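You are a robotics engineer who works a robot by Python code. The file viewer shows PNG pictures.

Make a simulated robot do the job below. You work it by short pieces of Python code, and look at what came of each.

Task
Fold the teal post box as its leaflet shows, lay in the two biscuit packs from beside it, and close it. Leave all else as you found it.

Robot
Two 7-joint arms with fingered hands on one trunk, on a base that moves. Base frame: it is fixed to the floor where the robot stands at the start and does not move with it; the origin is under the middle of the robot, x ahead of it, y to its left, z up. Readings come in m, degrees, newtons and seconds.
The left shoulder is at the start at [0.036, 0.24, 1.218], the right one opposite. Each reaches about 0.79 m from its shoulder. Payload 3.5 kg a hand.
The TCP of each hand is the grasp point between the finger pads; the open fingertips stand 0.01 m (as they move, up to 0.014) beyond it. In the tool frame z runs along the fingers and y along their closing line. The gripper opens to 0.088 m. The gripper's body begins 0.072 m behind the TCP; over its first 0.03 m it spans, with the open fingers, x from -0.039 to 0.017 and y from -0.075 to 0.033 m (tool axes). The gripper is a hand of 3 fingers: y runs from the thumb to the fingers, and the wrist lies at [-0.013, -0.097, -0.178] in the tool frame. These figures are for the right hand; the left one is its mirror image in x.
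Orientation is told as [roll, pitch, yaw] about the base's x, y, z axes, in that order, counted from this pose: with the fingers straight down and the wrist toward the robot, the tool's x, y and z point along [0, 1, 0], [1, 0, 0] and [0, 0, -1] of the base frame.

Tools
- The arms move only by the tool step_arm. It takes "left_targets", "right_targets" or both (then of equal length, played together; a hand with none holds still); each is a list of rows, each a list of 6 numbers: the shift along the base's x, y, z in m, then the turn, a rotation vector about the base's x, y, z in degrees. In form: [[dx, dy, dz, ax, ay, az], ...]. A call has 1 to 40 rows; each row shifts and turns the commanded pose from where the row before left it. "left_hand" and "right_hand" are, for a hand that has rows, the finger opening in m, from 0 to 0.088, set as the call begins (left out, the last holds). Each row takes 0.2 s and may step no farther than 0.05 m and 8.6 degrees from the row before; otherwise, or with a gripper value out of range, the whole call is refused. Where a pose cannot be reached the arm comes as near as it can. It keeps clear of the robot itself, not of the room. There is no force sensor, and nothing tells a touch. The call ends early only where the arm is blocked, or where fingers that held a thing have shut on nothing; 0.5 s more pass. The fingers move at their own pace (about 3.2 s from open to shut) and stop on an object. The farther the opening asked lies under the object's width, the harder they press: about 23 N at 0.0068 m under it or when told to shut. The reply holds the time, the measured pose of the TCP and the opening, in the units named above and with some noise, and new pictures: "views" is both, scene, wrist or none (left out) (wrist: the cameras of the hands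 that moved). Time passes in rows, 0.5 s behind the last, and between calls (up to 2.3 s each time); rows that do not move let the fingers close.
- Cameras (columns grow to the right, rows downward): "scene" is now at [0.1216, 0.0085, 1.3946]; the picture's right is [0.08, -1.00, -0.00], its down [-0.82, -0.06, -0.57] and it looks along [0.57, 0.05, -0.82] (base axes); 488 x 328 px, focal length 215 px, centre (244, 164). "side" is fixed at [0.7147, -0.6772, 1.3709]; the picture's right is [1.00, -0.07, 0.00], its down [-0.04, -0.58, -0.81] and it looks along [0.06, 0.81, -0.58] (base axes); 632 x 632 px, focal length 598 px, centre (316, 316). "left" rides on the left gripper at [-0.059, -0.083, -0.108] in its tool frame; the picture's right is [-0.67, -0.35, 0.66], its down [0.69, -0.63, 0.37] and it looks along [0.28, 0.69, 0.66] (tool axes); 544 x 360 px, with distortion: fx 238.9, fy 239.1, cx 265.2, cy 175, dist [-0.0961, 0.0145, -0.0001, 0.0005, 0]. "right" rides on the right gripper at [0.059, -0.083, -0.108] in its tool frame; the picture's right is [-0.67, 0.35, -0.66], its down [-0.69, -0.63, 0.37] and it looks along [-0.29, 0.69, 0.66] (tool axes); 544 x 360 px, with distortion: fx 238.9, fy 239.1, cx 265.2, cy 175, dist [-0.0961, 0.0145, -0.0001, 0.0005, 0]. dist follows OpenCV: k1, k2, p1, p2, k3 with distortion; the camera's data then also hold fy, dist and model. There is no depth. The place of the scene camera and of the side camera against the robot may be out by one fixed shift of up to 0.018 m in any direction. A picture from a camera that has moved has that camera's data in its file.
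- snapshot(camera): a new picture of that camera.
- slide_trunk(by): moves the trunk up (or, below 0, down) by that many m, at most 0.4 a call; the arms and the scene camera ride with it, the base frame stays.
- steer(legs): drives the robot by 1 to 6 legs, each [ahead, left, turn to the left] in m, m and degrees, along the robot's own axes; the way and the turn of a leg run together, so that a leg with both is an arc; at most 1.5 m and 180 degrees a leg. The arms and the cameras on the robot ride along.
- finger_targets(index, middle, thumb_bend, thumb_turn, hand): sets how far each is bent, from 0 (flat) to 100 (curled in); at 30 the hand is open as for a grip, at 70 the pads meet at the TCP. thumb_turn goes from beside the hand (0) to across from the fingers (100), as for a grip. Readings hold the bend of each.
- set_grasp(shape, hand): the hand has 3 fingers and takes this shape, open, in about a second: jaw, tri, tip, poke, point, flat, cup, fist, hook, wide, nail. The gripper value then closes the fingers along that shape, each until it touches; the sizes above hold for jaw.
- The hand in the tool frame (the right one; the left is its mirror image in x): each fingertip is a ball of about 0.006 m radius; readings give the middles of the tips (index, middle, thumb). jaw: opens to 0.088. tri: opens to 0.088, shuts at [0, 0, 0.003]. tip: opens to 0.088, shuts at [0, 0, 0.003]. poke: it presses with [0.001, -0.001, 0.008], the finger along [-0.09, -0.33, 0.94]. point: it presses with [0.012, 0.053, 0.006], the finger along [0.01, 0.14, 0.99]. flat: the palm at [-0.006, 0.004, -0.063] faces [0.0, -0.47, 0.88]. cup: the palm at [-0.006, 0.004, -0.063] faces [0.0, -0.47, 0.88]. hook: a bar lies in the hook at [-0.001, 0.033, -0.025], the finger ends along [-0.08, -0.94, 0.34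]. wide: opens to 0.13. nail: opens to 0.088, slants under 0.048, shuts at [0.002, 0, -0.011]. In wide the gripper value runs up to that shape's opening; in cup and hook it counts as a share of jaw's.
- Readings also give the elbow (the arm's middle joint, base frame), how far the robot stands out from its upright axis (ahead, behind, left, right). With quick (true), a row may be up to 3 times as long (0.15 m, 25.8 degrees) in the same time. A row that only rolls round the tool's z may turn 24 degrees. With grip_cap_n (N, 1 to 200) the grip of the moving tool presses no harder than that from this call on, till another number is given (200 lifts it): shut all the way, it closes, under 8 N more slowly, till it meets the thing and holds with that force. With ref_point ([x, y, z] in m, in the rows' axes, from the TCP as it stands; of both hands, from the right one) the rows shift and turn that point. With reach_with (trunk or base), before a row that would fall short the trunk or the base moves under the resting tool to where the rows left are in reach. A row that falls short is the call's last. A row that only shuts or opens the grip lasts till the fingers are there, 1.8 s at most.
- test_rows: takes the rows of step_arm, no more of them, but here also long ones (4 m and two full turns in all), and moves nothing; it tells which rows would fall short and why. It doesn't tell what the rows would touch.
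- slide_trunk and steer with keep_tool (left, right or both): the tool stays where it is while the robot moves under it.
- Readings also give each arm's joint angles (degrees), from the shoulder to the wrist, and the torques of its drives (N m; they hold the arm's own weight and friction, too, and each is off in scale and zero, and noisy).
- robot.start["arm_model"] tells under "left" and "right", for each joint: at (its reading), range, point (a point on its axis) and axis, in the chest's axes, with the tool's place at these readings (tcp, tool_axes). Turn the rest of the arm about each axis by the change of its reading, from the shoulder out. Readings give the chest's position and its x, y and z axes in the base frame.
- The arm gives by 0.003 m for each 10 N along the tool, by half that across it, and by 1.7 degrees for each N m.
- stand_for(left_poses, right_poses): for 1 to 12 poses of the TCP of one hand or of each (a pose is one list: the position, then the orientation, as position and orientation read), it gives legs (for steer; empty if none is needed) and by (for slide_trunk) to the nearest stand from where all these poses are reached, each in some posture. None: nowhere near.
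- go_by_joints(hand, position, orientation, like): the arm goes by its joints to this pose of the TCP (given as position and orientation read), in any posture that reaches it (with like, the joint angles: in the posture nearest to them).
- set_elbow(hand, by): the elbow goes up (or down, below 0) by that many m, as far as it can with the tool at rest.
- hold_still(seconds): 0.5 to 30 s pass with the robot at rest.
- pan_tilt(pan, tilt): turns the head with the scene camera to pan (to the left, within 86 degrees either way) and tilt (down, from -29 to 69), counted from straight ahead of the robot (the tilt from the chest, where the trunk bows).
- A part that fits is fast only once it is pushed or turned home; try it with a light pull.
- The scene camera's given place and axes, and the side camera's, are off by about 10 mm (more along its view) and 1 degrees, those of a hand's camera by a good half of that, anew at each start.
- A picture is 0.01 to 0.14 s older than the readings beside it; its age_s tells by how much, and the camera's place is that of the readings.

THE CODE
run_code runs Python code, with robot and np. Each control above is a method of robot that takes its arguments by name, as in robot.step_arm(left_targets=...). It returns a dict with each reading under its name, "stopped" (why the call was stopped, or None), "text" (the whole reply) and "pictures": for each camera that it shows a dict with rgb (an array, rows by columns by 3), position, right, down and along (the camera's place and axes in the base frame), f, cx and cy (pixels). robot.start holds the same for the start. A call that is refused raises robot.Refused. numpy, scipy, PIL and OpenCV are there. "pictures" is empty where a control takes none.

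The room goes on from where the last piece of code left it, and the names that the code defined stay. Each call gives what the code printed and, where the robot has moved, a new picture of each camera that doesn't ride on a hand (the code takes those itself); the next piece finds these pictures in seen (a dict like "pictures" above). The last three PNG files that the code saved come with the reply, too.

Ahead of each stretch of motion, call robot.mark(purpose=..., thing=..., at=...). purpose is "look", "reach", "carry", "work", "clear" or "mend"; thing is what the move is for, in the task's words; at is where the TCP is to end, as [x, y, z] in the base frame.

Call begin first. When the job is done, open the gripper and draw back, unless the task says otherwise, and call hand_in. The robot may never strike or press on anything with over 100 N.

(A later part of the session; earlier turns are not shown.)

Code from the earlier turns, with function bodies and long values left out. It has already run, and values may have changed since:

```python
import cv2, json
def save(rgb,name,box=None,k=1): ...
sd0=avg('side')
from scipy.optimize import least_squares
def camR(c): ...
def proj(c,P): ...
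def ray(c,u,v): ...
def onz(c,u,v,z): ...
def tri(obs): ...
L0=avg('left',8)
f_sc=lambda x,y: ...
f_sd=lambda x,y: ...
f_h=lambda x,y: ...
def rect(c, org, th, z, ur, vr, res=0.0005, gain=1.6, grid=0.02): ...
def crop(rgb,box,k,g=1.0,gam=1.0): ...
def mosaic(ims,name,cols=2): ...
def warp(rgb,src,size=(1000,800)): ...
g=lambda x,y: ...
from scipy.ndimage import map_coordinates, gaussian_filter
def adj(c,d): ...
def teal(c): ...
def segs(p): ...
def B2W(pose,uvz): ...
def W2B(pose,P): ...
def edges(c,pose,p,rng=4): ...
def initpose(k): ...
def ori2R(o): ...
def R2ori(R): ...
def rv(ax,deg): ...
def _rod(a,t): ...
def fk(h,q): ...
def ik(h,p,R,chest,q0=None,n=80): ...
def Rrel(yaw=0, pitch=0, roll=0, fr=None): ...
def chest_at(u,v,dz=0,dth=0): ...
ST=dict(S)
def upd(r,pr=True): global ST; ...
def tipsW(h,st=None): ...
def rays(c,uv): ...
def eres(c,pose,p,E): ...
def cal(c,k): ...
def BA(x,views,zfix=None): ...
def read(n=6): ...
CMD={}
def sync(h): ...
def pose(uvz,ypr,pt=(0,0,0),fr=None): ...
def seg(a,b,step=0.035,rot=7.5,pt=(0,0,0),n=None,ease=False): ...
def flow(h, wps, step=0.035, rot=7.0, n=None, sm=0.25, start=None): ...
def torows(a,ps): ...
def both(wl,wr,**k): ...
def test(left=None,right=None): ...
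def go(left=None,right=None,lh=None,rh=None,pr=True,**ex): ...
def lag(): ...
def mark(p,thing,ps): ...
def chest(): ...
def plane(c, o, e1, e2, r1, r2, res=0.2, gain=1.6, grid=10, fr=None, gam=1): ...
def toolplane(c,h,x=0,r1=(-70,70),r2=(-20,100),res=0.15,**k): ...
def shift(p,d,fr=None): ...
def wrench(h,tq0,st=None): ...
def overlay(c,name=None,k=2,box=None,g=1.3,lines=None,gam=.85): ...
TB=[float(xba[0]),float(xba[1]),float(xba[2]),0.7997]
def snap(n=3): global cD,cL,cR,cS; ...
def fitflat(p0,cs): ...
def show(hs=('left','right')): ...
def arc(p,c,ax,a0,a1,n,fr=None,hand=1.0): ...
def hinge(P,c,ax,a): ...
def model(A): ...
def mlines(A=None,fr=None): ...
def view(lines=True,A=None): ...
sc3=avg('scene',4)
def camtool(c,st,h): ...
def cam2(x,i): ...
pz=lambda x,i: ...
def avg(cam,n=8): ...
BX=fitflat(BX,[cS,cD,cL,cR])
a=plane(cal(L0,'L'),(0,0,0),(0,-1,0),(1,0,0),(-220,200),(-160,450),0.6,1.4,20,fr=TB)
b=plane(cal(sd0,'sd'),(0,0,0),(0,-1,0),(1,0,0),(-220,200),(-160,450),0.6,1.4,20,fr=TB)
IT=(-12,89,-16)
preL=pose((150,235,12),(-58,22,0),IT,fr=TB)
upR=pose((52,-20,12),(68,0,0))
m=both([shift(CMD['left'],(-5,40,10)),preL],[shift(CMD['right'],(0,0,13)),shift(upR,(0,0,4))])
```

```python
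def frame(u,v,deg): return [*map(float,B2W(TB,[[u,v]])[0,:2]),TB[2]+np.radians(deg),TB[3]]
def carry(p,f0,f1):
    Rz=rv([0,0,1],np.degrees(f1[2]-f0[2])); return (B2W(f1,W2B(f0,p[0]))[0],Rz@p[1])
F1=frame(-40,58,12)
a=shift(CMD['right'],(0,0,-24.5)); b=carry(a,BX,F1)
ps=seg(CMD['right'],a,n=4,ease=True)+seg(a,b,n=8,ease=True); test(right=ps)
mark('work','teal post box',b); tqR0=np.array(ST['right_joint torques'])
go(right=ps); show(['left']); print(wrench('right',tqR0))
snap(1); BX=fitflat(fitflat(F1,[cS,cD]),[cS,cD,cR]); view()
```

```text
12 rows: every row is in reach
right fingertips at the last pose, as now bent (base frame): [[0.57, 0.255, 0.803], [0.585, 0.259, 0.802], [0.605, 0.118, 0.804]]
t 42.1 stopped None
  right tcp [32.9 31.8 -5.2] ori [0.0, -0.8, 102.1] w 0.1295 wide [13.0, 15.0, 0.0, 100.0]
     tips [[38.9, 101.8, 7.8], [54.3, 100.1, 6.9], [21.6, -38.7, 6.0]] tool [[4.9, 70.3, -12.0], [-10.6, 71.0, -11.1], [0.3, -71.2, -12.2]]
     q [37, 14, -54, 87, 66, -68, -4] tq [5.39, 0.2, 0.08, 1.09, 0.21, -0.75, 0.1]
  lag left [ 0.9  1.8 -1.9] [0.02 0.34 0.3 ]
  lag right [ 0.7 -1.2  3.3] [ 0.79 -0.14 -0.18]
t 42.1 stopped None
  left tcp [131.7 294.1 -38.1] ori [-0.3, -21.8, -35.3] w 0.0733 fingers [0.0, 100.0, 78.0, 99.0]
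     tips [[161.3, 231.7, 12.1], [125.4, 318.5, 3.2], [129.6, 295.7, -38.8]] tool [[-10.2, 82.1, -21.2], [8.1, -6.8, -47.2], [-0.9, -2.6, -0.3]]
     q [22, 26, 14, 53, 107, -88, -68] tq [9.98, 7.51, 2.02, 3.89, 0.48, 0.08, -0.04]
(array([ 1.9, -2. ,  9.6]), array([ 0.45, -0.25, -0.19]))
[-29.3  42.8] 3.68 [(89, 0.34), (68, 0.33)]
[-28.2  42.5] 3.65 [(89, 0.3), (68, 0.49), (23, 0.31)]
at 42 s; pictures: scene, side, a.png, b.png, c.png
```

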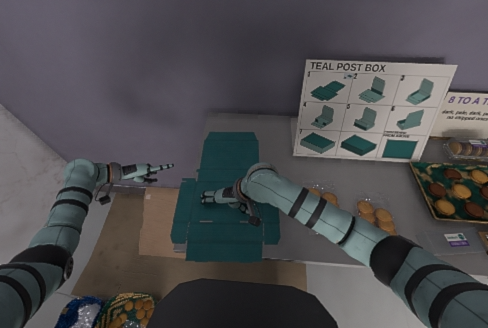

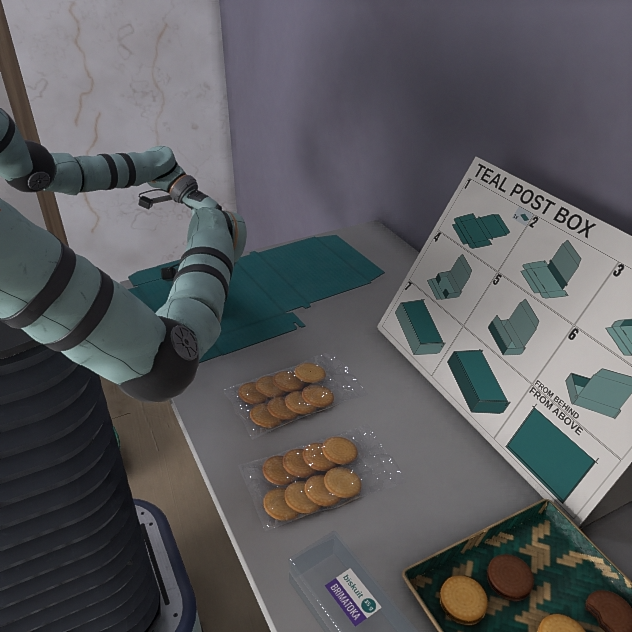

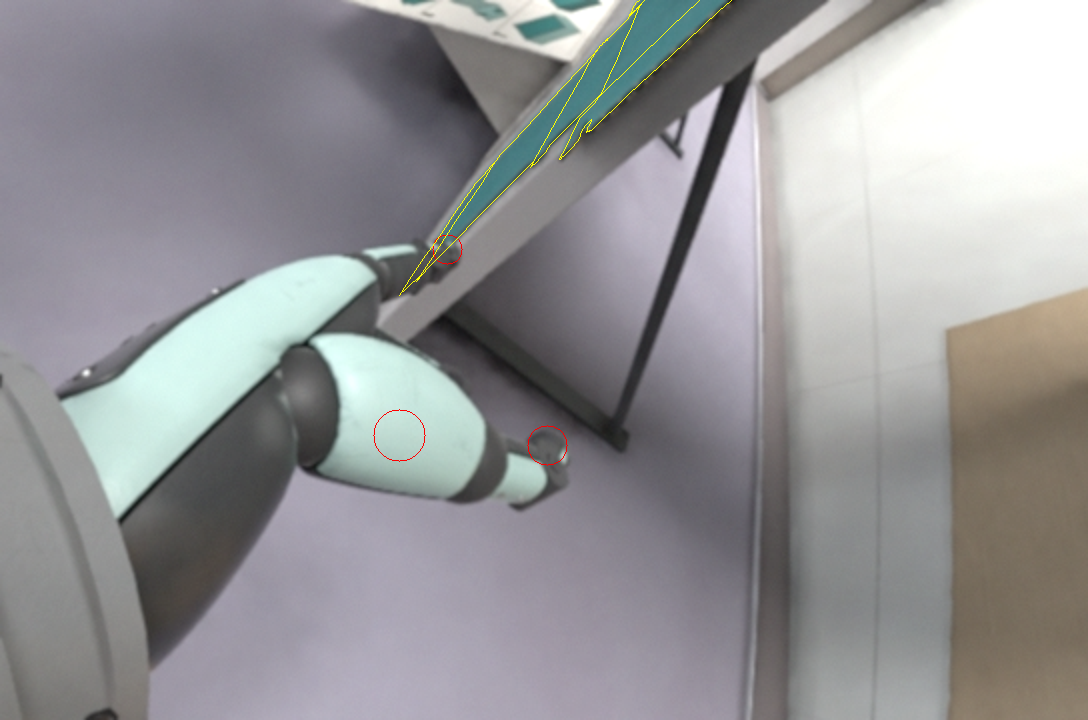

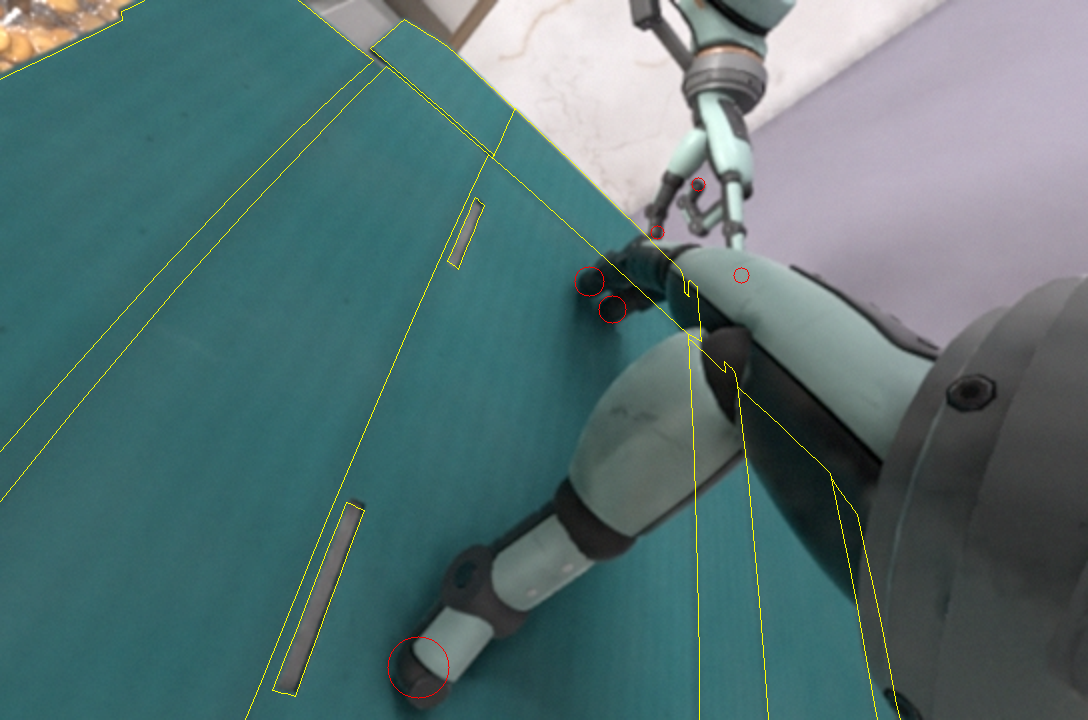

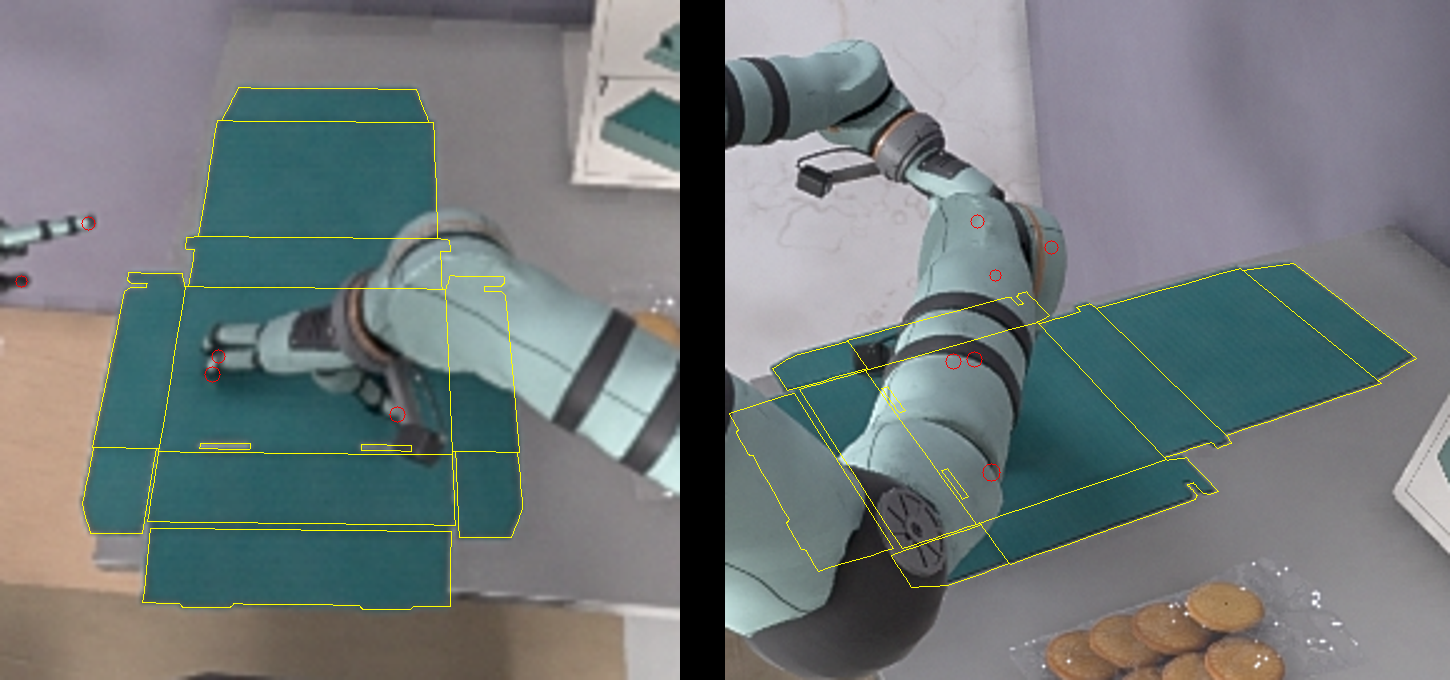

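```python
WI=(4.9,70.3,-12)
p1=pose((205,-120,6.0),(68,-10,0),WI); p2=shift(p1,(-3,13+42,0))
ps=flow('right',[shift(CMD['right'],(5,-8,22)),shift(p1,(0,0,22)),p1],step=0.04)+seg(p1,p2,n=7,ease=True); test(right=ps)
mark('work','teal post box',p2)
go(right=ps)
snap(1); BX=fitflat(fitflat(frame(-25,58,11),[cS,cD]),[cS,cD,cR]); view(); print(W2B(TB,B2W(BX,[[205,100.4],[0,105],[136,105],[-101,0]])))
```

```text
16 rows: every row is in reach
right fingertips at the last pose, as now bent (base frame): [[0.762, 0.195, 0.806], [0.777, 0.196, 0.804], [0.776, 0.056, 0.831]]
t 45.7 stopped None
  right tcp [ 181.4 -133.4    8. ] ori [-0.1, 9.6, 93.8] w 0.1298 wide [13.0, 15.0, 0.0, 100.0]
     tips [[203.7, -65.5, 8.1], [216.2, -70.3, 6.2], [156.5, -196.0, 32.3]] tool [[4.9, 70.3, -12.0], [-8.5, 70.9, -10.2], [-0.5, -70.4, -12.7]]
     q [51, 20, -45, 62, 83, -74, -16] tq [11.09, 1.97, 2.45, 2.59, 0.13, 0.0, 0.13]
  lag left [ 1.   2.  -1.9] [0.02 0.34 0.3 ]
  lag right [ 1.6 -0.4  1.6] [ 0.35 -0.22 -0.12]
[-42.7  44.3] 12.52 [(96, 0.24), (60, 0.33)]
[-43.1  43.7] 12.39 [(98, 0.43), (58, 0.48), (35, 0.53)]
[[ 135.6425  185.7716    0.    ]
 [ -65.5732  146.2947    0.    ]
 [  67.2617  175.4649    0.    ]
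 [-141.7014   22.0751    0.    ]]
at 46 s; pictures: scene, side, a.png, b.png, c.png
```

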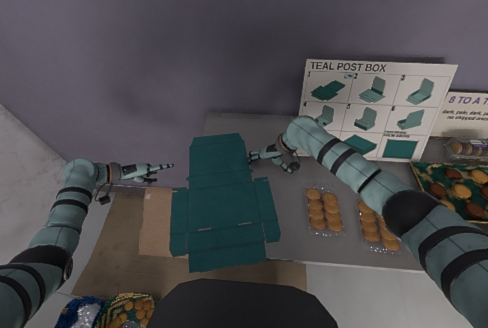

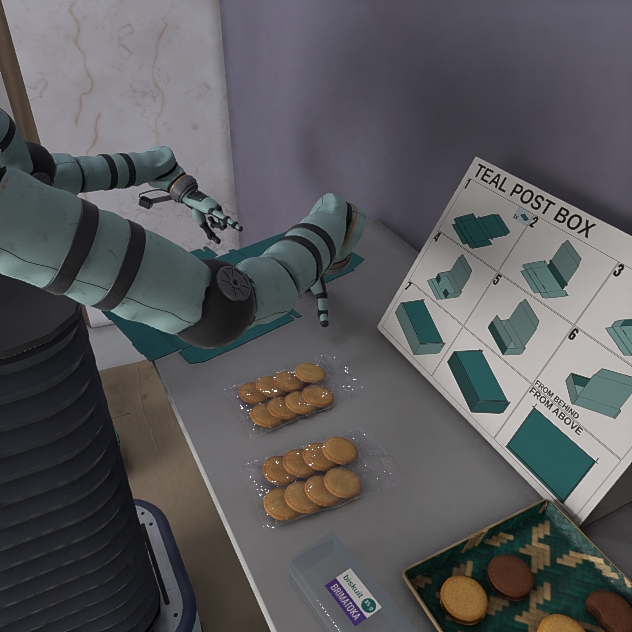

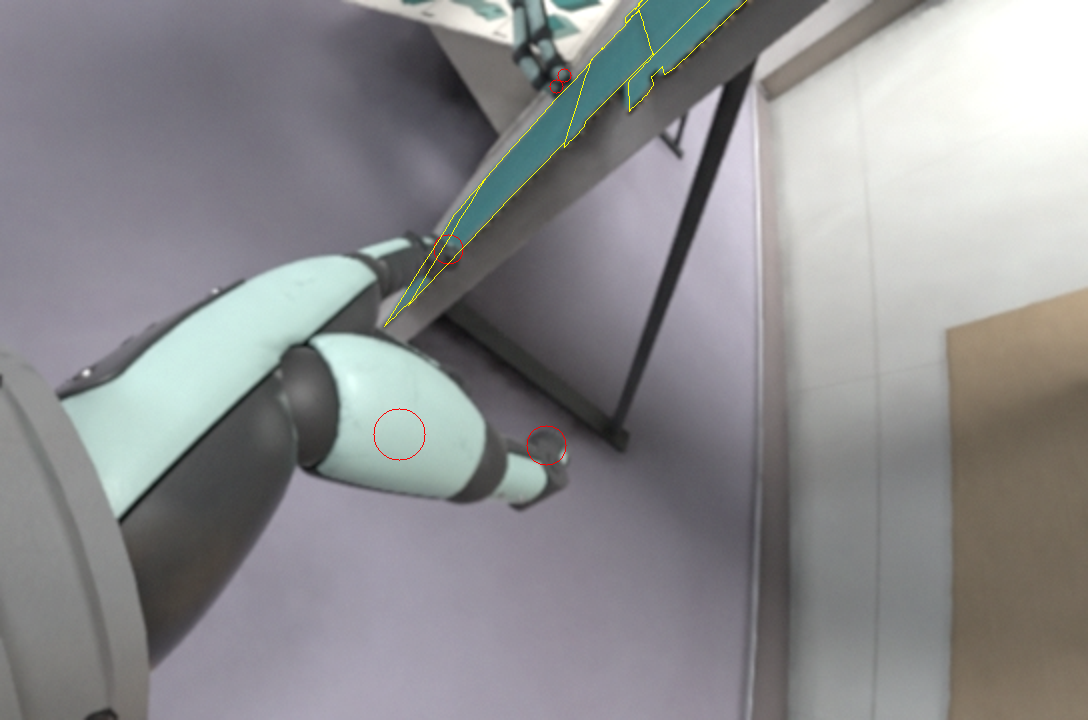

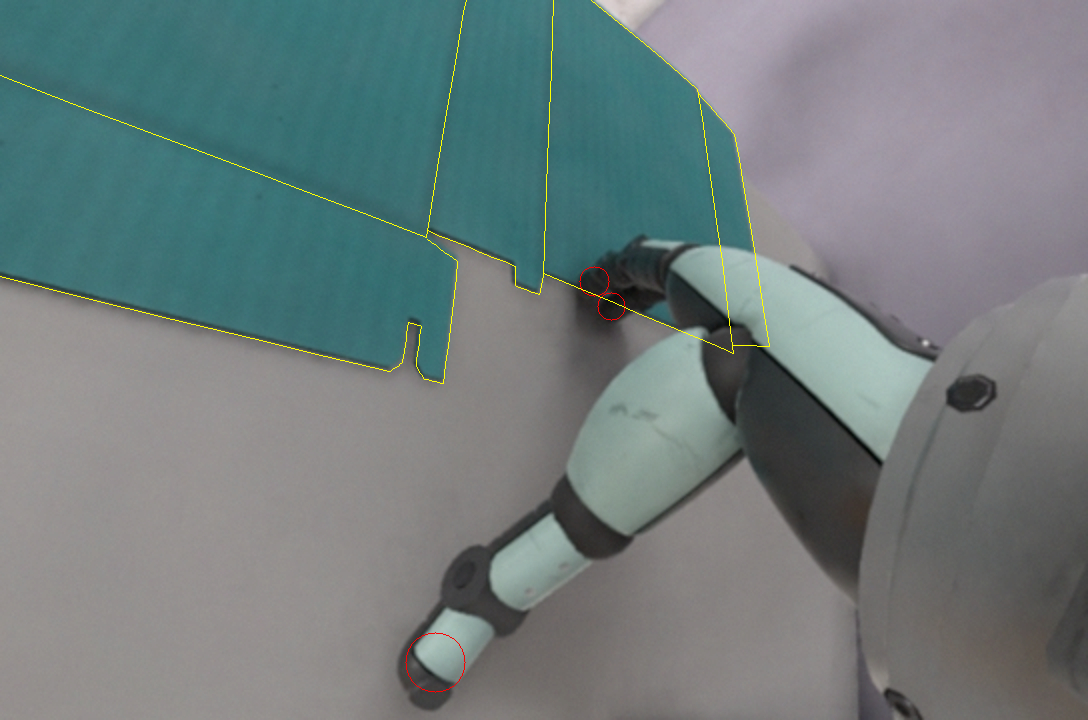

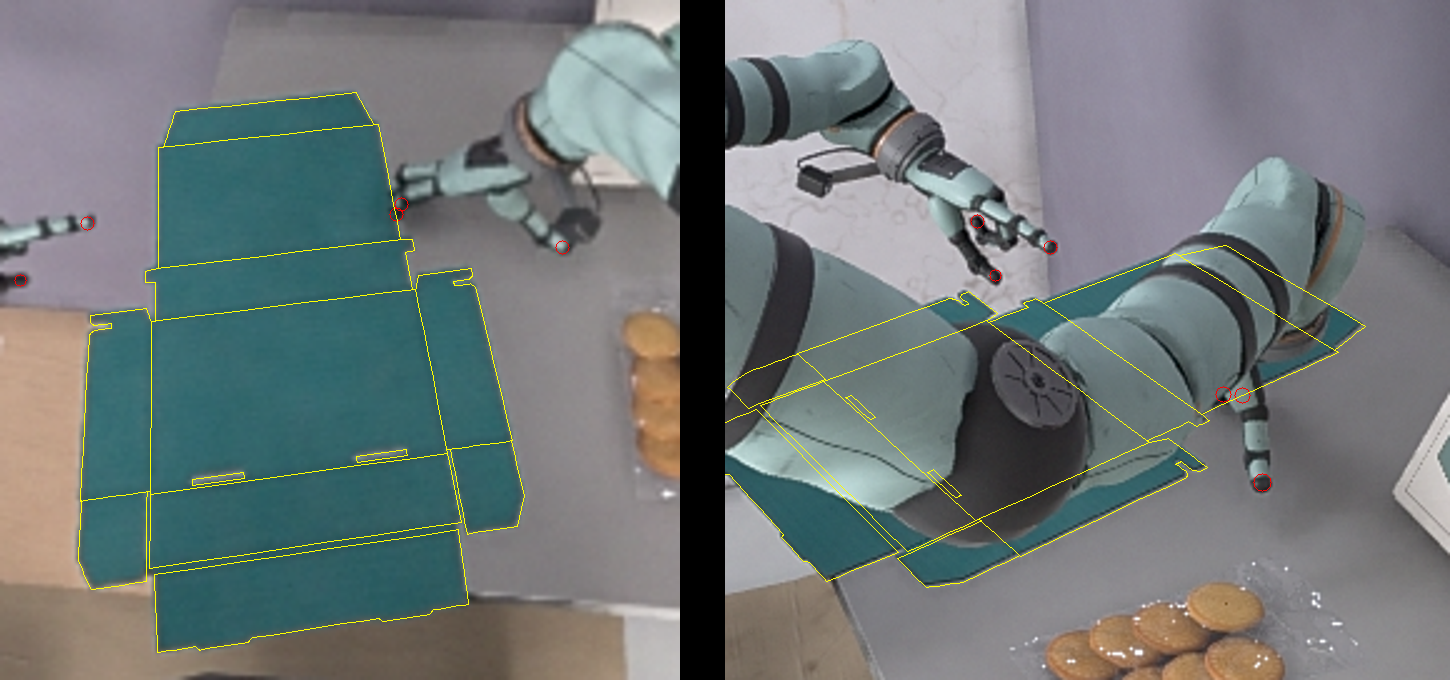

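```python
IT=(-10.2,82.1,-21.2)
hR=pose((48,-35,9.5),(60,1,0))
l1=pose((262,125,-16),(-66,22,0),IT); l2=pose((266,89,-11),(-66,22,0),IT)
m=both([l1,l2],[shift(CMD['right'],(-6,-6,22)),shift(hR,(8,-5,22)),shift(hR,(0,0,-4.5))],step=0.03); test(**m)
mark('reach','teal post box',l2)
go(**m,rh=0.084)
snap(1); BX=fitflat(BX,[cS,cD,cR]); view()
```

```text
9 rows: every row is in reach
left fingertips at the last pose, as now bent (base frame): [[0.706, 0.386, 0.788], [0.637, 0.448, 0.78], [0.65, 0.43, 0.737]]
right fingertips at the last pose, as now bent (base frame): [[0.587, 0.228, 0.818], [0.601, 0.23, 0.817], [0.603, 0.088, 0.816]]
t 48.2 stopped None
  left tcp [247.8 155.2 -63.6] ori [-0.1, -21.5, -31.4] w 0.0727 fingers [0.0, 100.0, 78.0, 99.0]
     tips [[265.7, 88.8, -13.8], [245.7, 180.1, -22.2], [246.0, 157.1, -64.3]] tool [[-10.6, 81.4, -21.4], [8.1, -6.8, -47.2], [-0.9, -2.6, -0.3]]
     q [29, 20, 12, 44, 98, -75, -74] tq [11.61, 6.52, 1.3, 4.06, 0.45, 0.03, 0.01]
  right tcp [ 49.5 -36.2   9.9] ori [-0.3, -1.5, 94.3] w 0.0799 wide [33.0, 32.0, 35.0, 98.0]
     tips [[68.1, 6.3, 6.3], [82.0, 0.9, 6.8], [26.0, -78.4, 6.7]] tool [[5.4, 45.9, 4.8], [-9.3, 48.3, 4.4], [-1.1, -48.4, 1.9]]
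     q [33, 19, -52, 96, 61, -69, 7] tq [4.31, 1.26, 0.25, 0.89, 0.24, -0.52, 0.09]
  lag left [ 0.3 -0.2 -2.2] [ 0.35  0.37 -0.11]
  lag right [ 1.7 -0.8  4.9] [ 0.38 -0.44 -0.38]
[-43.  44.] 12.84 [(89, 0.36), (66, 0.29), (34, 0.36)]
at 48 s; pictures: scene, side, a.png, b.png, c.png
```

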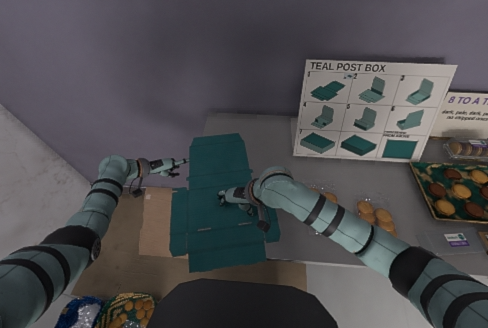

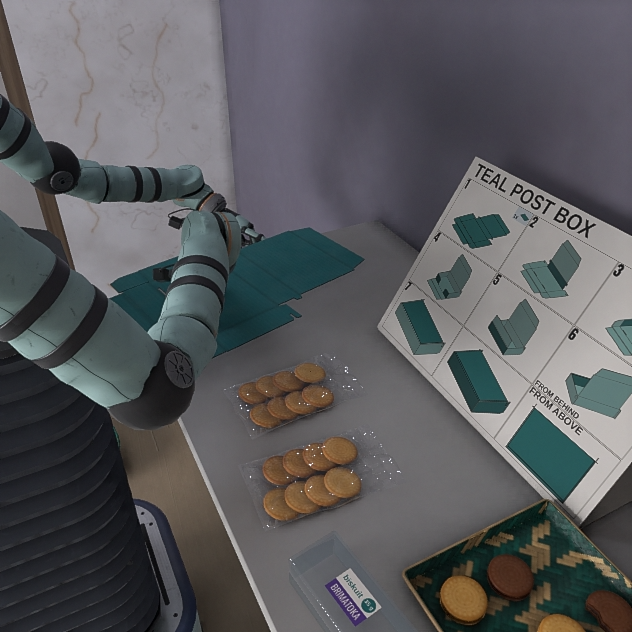

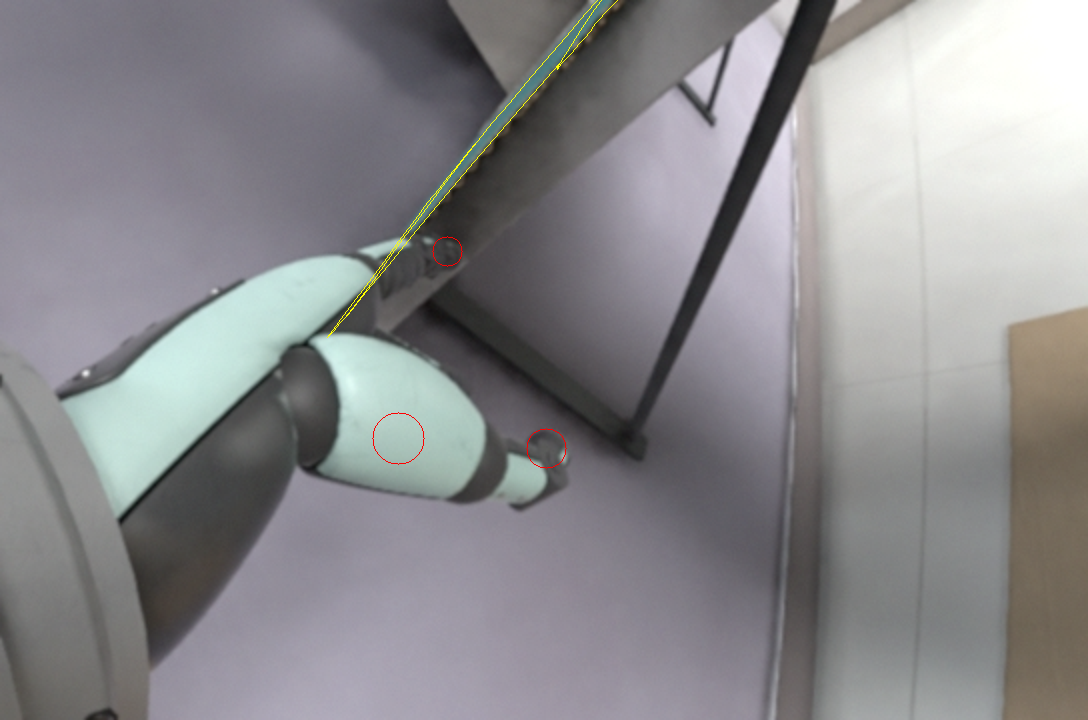

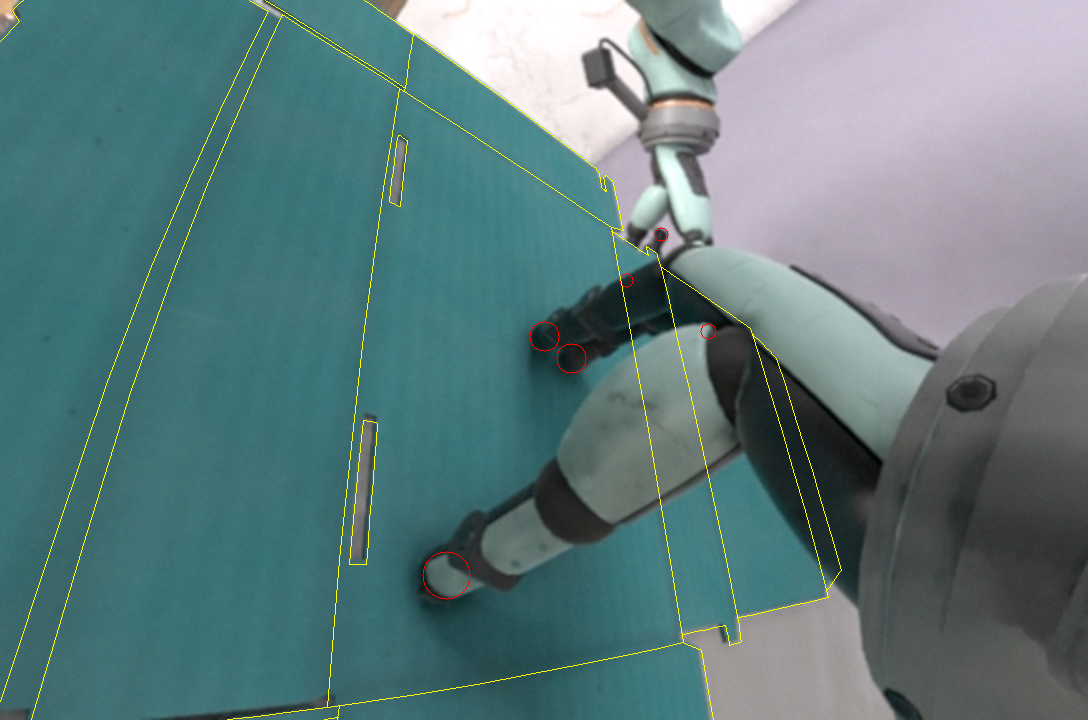

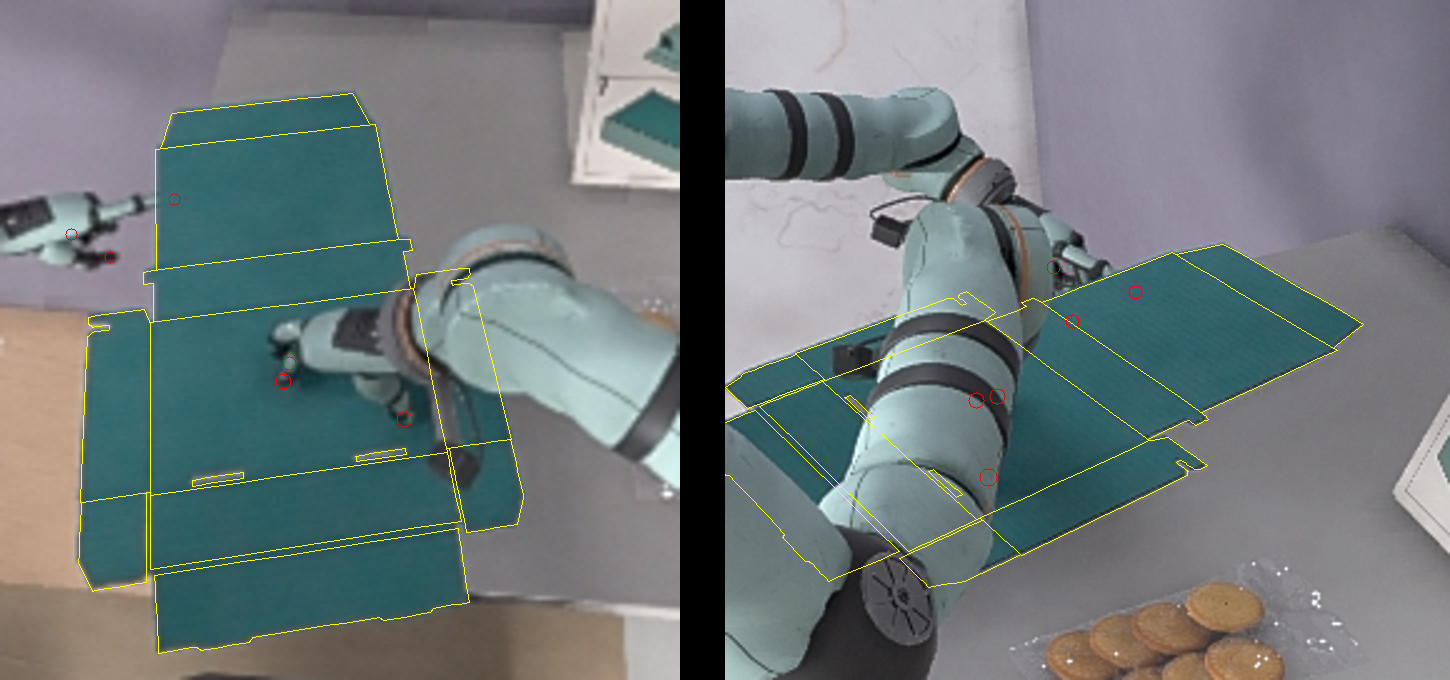

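```python
def backpt(phi,r,v,off=7.5):
    a=np.radians(phi); return (136.5+r*np.cos(a)+off*np.sin(a),v,0.8+r*np.sin(a)-off*np.cos(a))
W=[pose(backpt(*a),(y,22,0),IT) for a,y in [((12,128,88),-67),((25,116,81),-71),((42,102,78),-76),((58,91,78),-81),((74,84,78),-85),((90,80,78),-88),((105,78,78),-90)]]
ps=flow('left',W,step=0.016); test(left=ps)
mark('work','teal post box',ps[-1])
go(left=ps); print(wrench('right',tqR0))
snap(1); ANG={'back':105}; view()
```

```text
13 rows: every row is in reach
left fingertips at the last pose, as now bent (base frame): [[0.594, 0.297, 0.877], [0.556, 0.381, 0.869], [0.561, 0.359, 0.826]]
t 51.3 stopped None
  left tcp [134.9 145.7  29.1] ori [0.2, -22.1, -54.7] w 0.0768 fingers [0.0, 100.0, 78.0, 99.0]
     tips [[129.3, 76.2, 85.2], [142.8, 169.8, 70.3], [134.0, 148.3, 28.4]] tool [[-5.8, 85.5, -25.8], [8.1, -6.8, -47.2], [-0.9, -2.6, -0.3]]
     q [13, 27, 3, 84, 115, -99, -50] tq [8.48, 5.64, 2.73, 4.33, 0.61, 0.12, -0.03]
  lag left [ 1.2 -0.2  1.4] [-0.06 -0.2   0.25]
  lag right [ 1.8 -0.1  5.1] [ 0.13 -0.25 -0.27]
(array([-0.3, -0.7, 12.1]), array([ 0.23, -0.24, -0.1 ]))
at 52 s; pictures: scene, side, a.png, b.png, c.png
```

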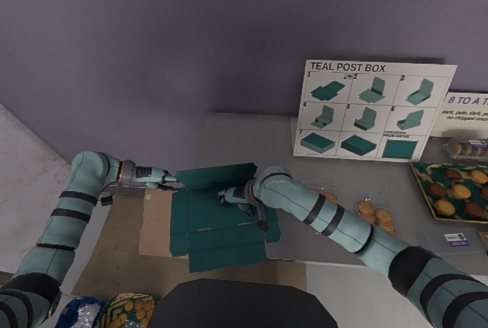

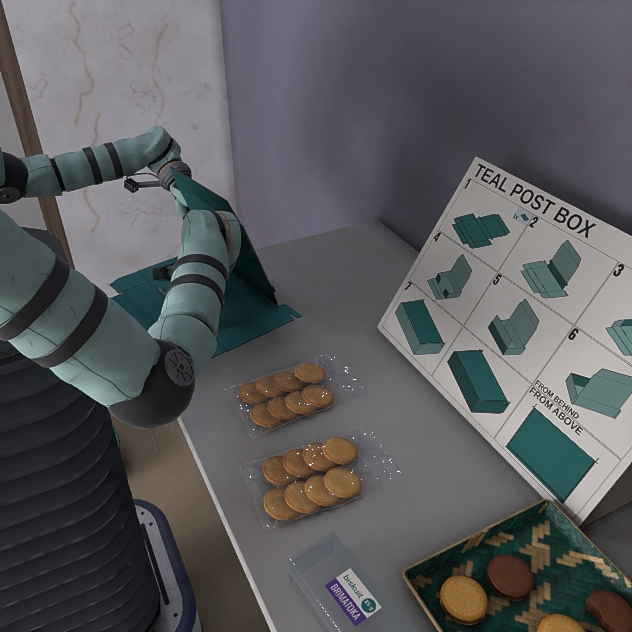

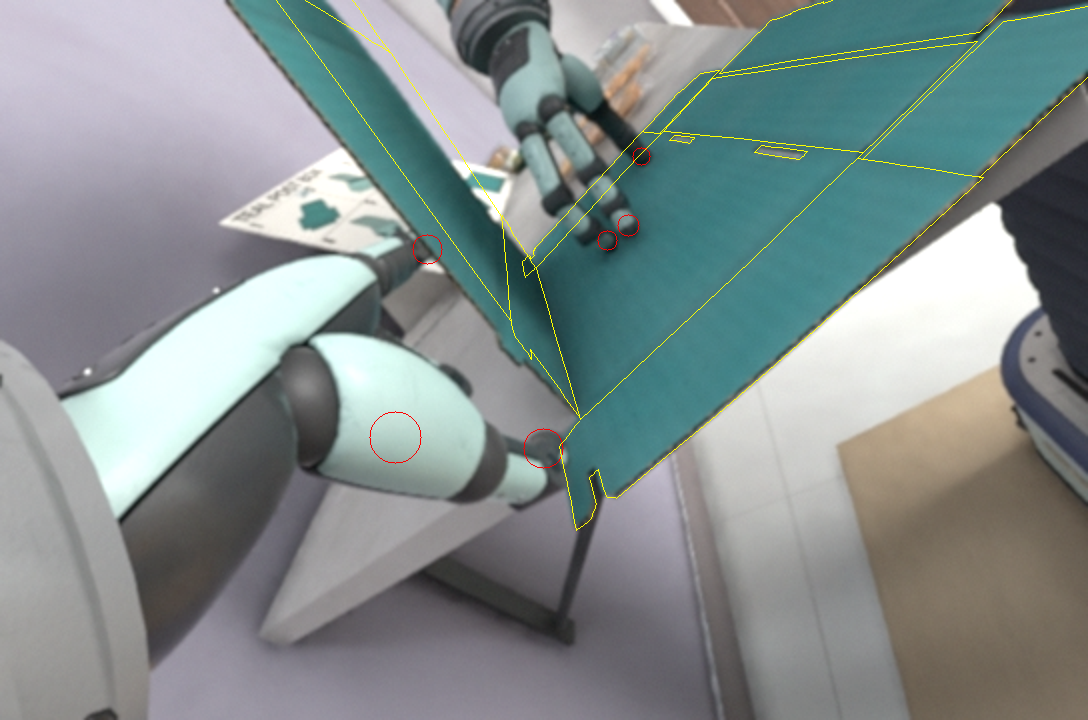

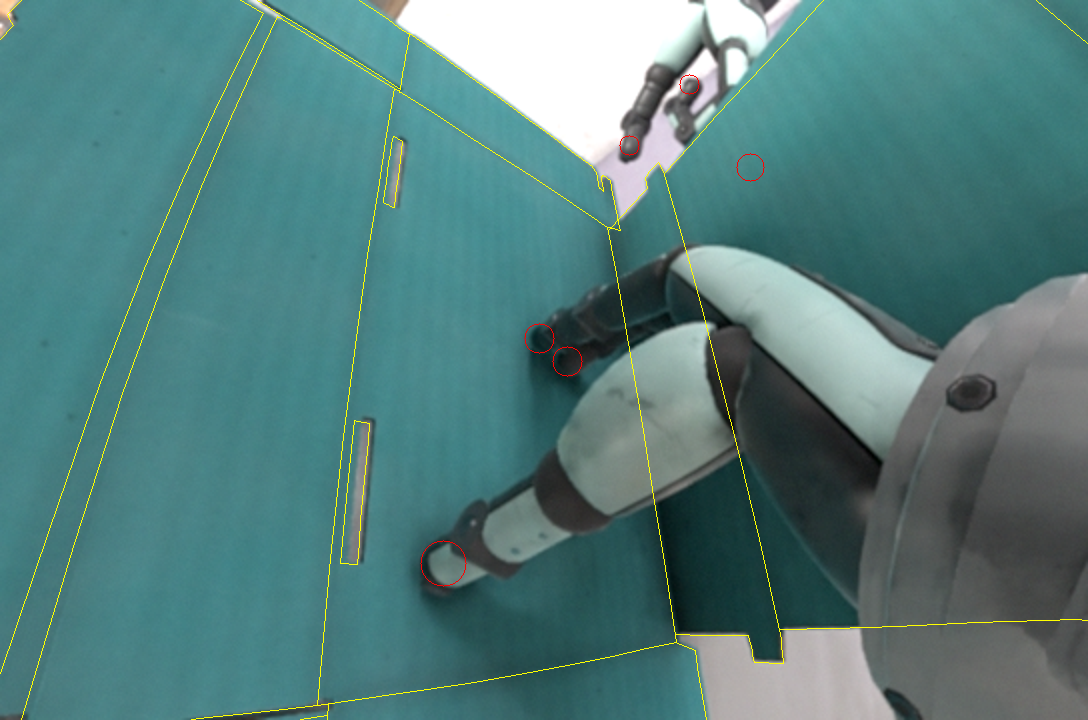

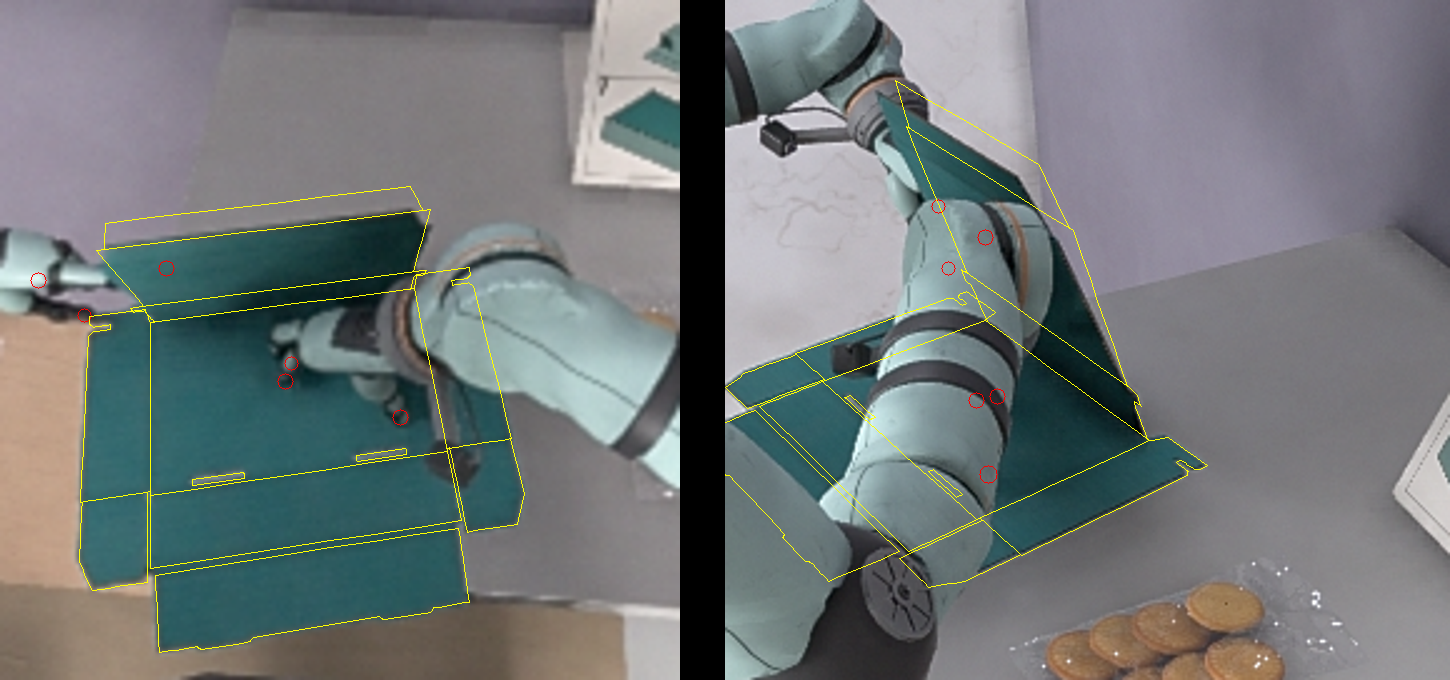

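```python
from scipy.spatial import cKDTree
def tealmap(c):
    a=np.asarray(c['rgb'],float); a=gaussian_filter(a,(.6,.6,0)); return ((a[...,1]+a[...,2])/2-a[...,0])/((a[...,1]+a[...,2])/2+6)
def bpts(c,roi):
    a=np.asarray(c['rgb'],float); t=tealmap(c); m=(t>0.33).astype(np.uint8); m=cv2.morphologyEx(m,cv2.MORPH_OPEN,np.ones((2,2),np.uint8),anchor=(0,0))
    cs=cv2.findContours((t>0.33).astype(np.uint8),cv2.RETR_LIST,cv2.CHAIN_APPROX_NONE)[0]; cs=[k[:,0] for k in cs if len(k)>25]
    if not cs: return np.zeros((0,2))
    P=np.concatenate(cs).astype(float); H,W=t.shape; P=P[(P[:,0]>3)&(P[:,0]<W-4)&(P[:,1]>3)&(P[:,1]<H-4)]
    P=P[roi.query(P)[0]<40][::2]
    ts=gaussian_filter((t>0.33)*1.,1.5); gy,gx=np.gradient(ts); ij=P.astype(int); n=-np.stack([gx[ij[:,1],ij[:,0]],gy[ij[:,1],ij[:,0]]],1); n/=np.linalg.norm(n,axis=1)[:,None]+1e-9
    s=np.arange(-2.5,3.6,.25); X=P[:,None]+s[None,:,None]*n[:,None]; pr=map_coordinates(a[...,0],[X[...,1],X[...,0]],order=1); to=map_coordinates(t,[X[:,-1,1],X[:,-1,0]],order=1)
    lo,hi=pr[:,:3].mean(1),pr[:,-3:].mean(1); k=np.argmax(pr>((lo+hi)/2)[:,None],1); ok=(hi-lo>14)&(to<0.1)
    return (P+s[k][:,None]*n+0.5)[ok]
def msegs(c,A,fr):
    a=[];b=[]
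    for p in model(A).values(): a.append(p[:-1]);b.append(p[1:])
    a=np.concatenate(a);b=np.concatenate(b); N=5 if 'dist' in c else 1; t=np.linspace(0,1,N+1)
    P=B2W(fr,(a[:,None]+(b-a)[:,None]*t[None,:,None]).reshape(-1,3)); D=P-c['position']; ok=((D@np.array(c['along']))>0.4*np.linalg.norm(D,axis=1)).reshape(-1,N+1); q=proj(c,P).reshape(-1,N+1,2)
    k=ok[:,:-1]&ok[:,1:]; return q[:,:-1][k],q[:,1:][k]
def sdist(P,a,b):
    if len(a)==0: return np.full(len(P),30.)
    d=b-a; w=P[:,None]-a; t=np.clip((w*d).sum(2)/((d*d).sum(1)+1e-9),0,1); e=w-t[...,None]*d; D=np.sqrt((e*e).sum(2)); j=D.argmin(1); i=np.arange(len(P))
    return D[i,j]*np.sign(e[i,j,0]*d[j,1]-e[i,j,1]*d[j,0]+1e-12)
def fit(names,cs=None,pos=True,scales=(4,1.5,0.7)):
    global BX,ANG
    cs=cs or [cL,cR,cS,cD]; Ps=[]
    for c in cs:
        a,b=msegs(c,ANG,BX); Ps.append(bpts(c,cKDTree(np.concatenate([a+(b-a)*t for t in np.linspace(0,1,6)]))) if len(a) else np.zeros((0,2)))
    n=len(names); x=np.zeros(n+3+3*len(cs)); A0=dict(ANG)
    def un(x):
        A=dict(A0); A.update({k:A0.get(k,0)+d for k,d in zip(names,x)}); o=B2W(BX,[[x[n],x[n+1]]])[0]; return A,[float(o[0]),float(o[1]),float(BX[2]+np.radians(x[n+2])),BX[3]]
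    for sc in scales:
        def res(x):
            A,fr=un(x); r=[]
            for i,(c,P) in enumerate(zip(cs,Ps)):
                if len(P)==0: continue
                c2=dict(c); c2['position']=c['position']+x[n+3+3*i:n+6+3*i]/1000; d=sdist(P,*msegs(c2,A,fr))/sc; r.append(d/np.sqrt(1+d*d/2))
            return np.concatenate(r+[x[:n]/15,x[n:n+3]/(10 if pos else .01),x[n+3:]/0.35])
        x=least_squares(res,x+1e-3,diff_step=None,max_nfev=12,x_scale=1.0,method='lm').x if False else gn(res,x)
    ANG,BX=un(x); ANG={k:round(float(v),1) for k,v in ANG.items()}
    print('fit',ANG,'box',W2B(TB,[BX[0],BX[1],0])[0,:2].round(1),round(np.degrees(BX[2]-TB[2]),2),'moved',x[n:n+3].round(1),[len(P) for P in Ps])
def gn(res,x,it=7):
    r=res(x)
    for k in range(it):
        J=np.stack([np.clip((res(x+0.01*e)-r)/0.01,-20,20) for e in np.eye(len(x))],1); J[abs(J)>=20]=0 if False else J[abs(J)>=20]
        bad=(abs(J)>=20).any(1); bad[-len(x):]=False; J[bad]=0
        dx=-np.linalg.solve(J.T@J+1e-3*np.eye(len(x)),J.T@r)
        for s in (1,.4,.15):
            r2=res(x+s*dx)
            if r2@r2<r@r: x=x+s*dx; r=r2; break
        else: break
        if abs(s*dx).max()<0.03: break
    return x
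import time; t0=time.time()
snap(1); ANG={'back':101,'lid':0,'tuck':0}; fit(['back','lid','tuck']); print(time.time()-t0); view()
```

```text
fit {'back': 105.0, 'lid': 5.7, 'tuck': -4.3} box [-43.1  44.2] 12.8 moved [-0.   0.2 -0. ] [326, 346, 190, 188]
8.393643617630005
at 52 s; pictures: a.png, b.png, c.png
```

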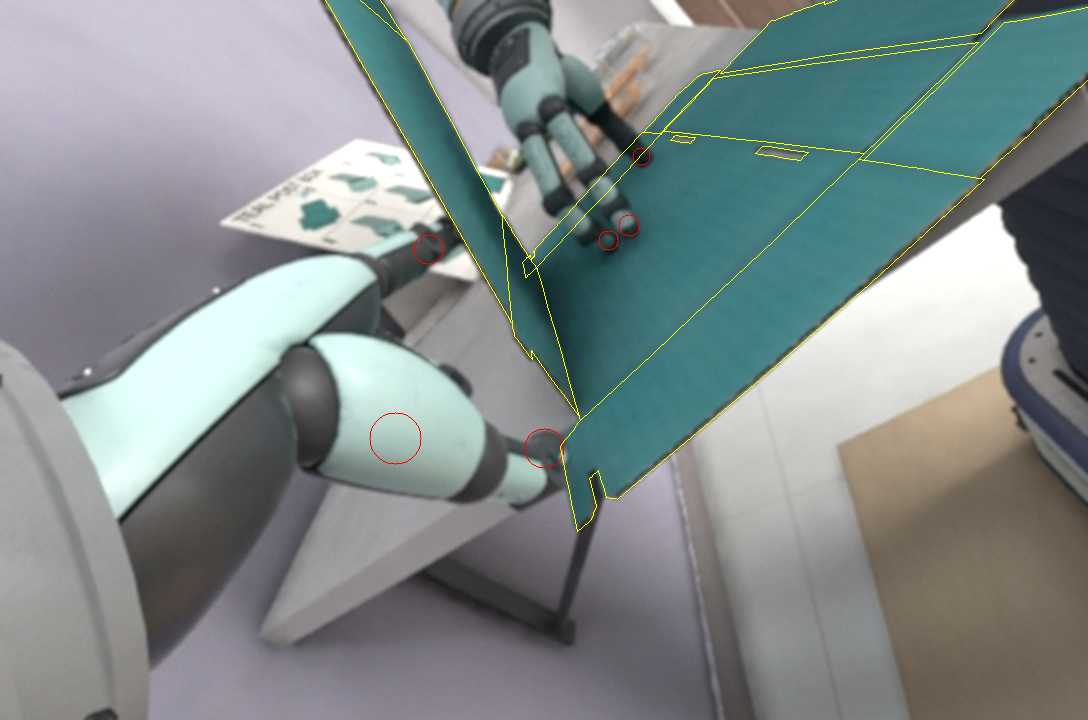

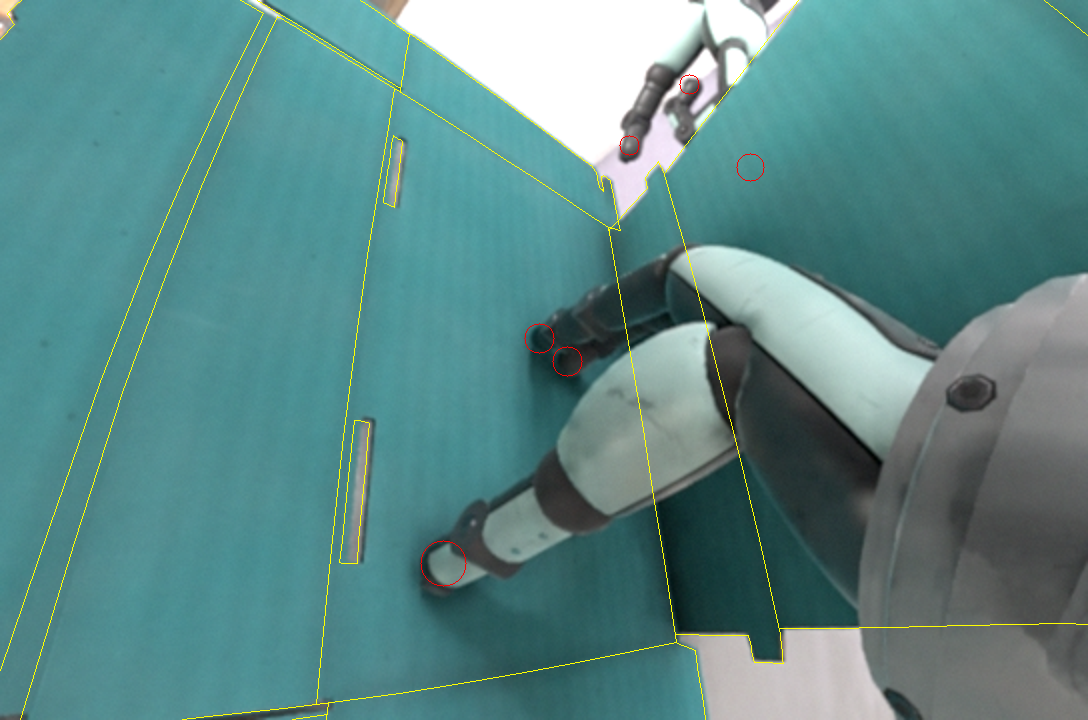

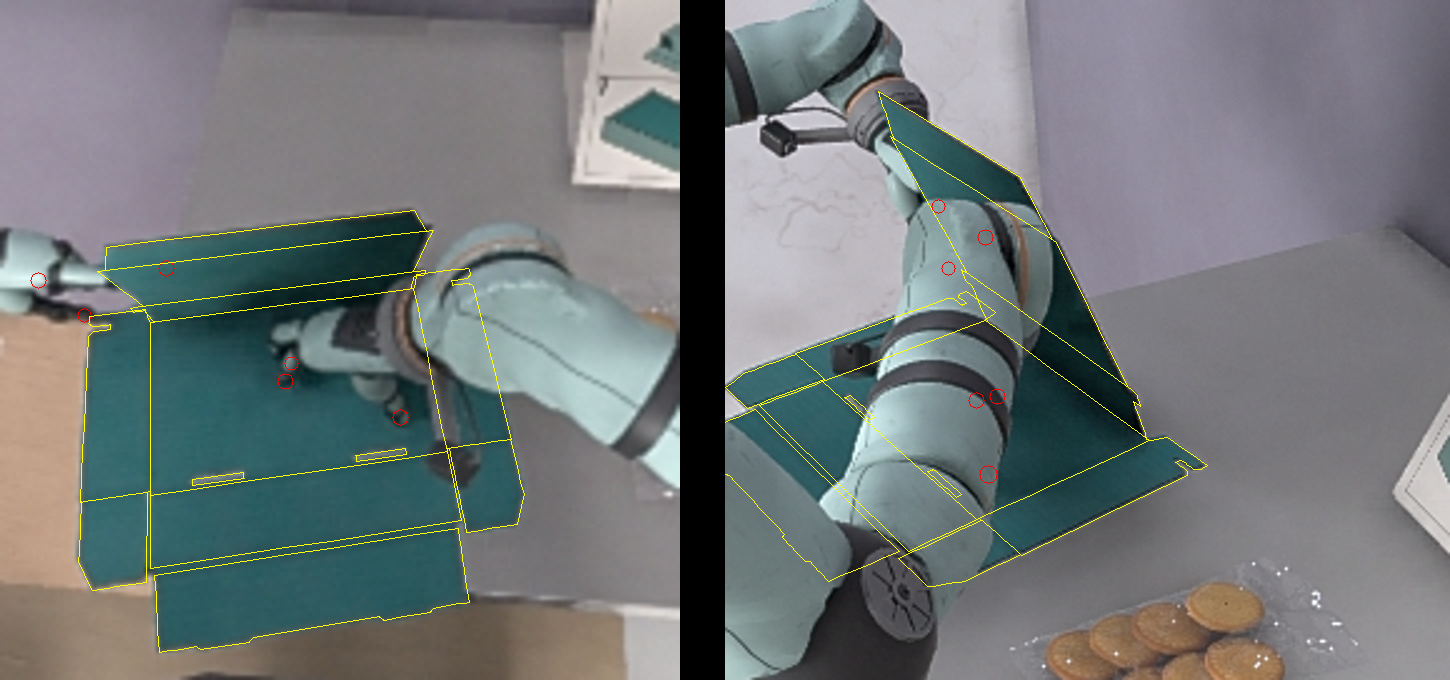

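```python
t=pose(backpt(82,80,78),(-90,22,0),IT)
mark('work','teal post box',t)
r=go(left=seg(CMD['left'],t,n=5,ease=True),views='wrist'); c0=r['pictures']['left']
snap(1); c1=cL; snap(1); ANG={'back':88,'lid':0,'tuck':0}; fit(['back','lid','tuck']); view()
mosaic([crop(c['rgb'],(130,40,310,220),2.5,1.3,.8) for c in (c0,c1,cL)],'b.png',3)
```

```text
t 53.5 stopped None
  left tcp [165.5 145.9  29. ] ori [-0.1, -21.7, -54.6] w 0.0808 fingers [0.0, 100.0, 78.0, 99.0]
     tips [[158.3, 75.6, 88.0], [173.5, 169.7, 70.3], [164.5, 148.5, 28.3]] tool [[-7.6, 87.1, -28.8], [8.1, -6.8, -47.2], [-0.9, -2.6, -0.3]]
     q [18, 28, 3, 76, 115, -100, -52] tq [9.02, 6.56, 2.67, 4.59, 0.52, 0.27, -0.03]
  lag left [ 0.2 -0.2  0.4] [0.27 0.16 0.28]
  lag right [ 2.1 -0.1  4.9] [ 0.13 -0.25 -0.27]
fit {'back': 84.7, 'lid': 3.8, 'tuck': -0.2} box [-43.3  44.3] 12.59 moved [-0.2  0.2 -0.2] [325, 380, 213, 216]
at 54 s; pictures: scene, side, a.png, c.png, b.png
```

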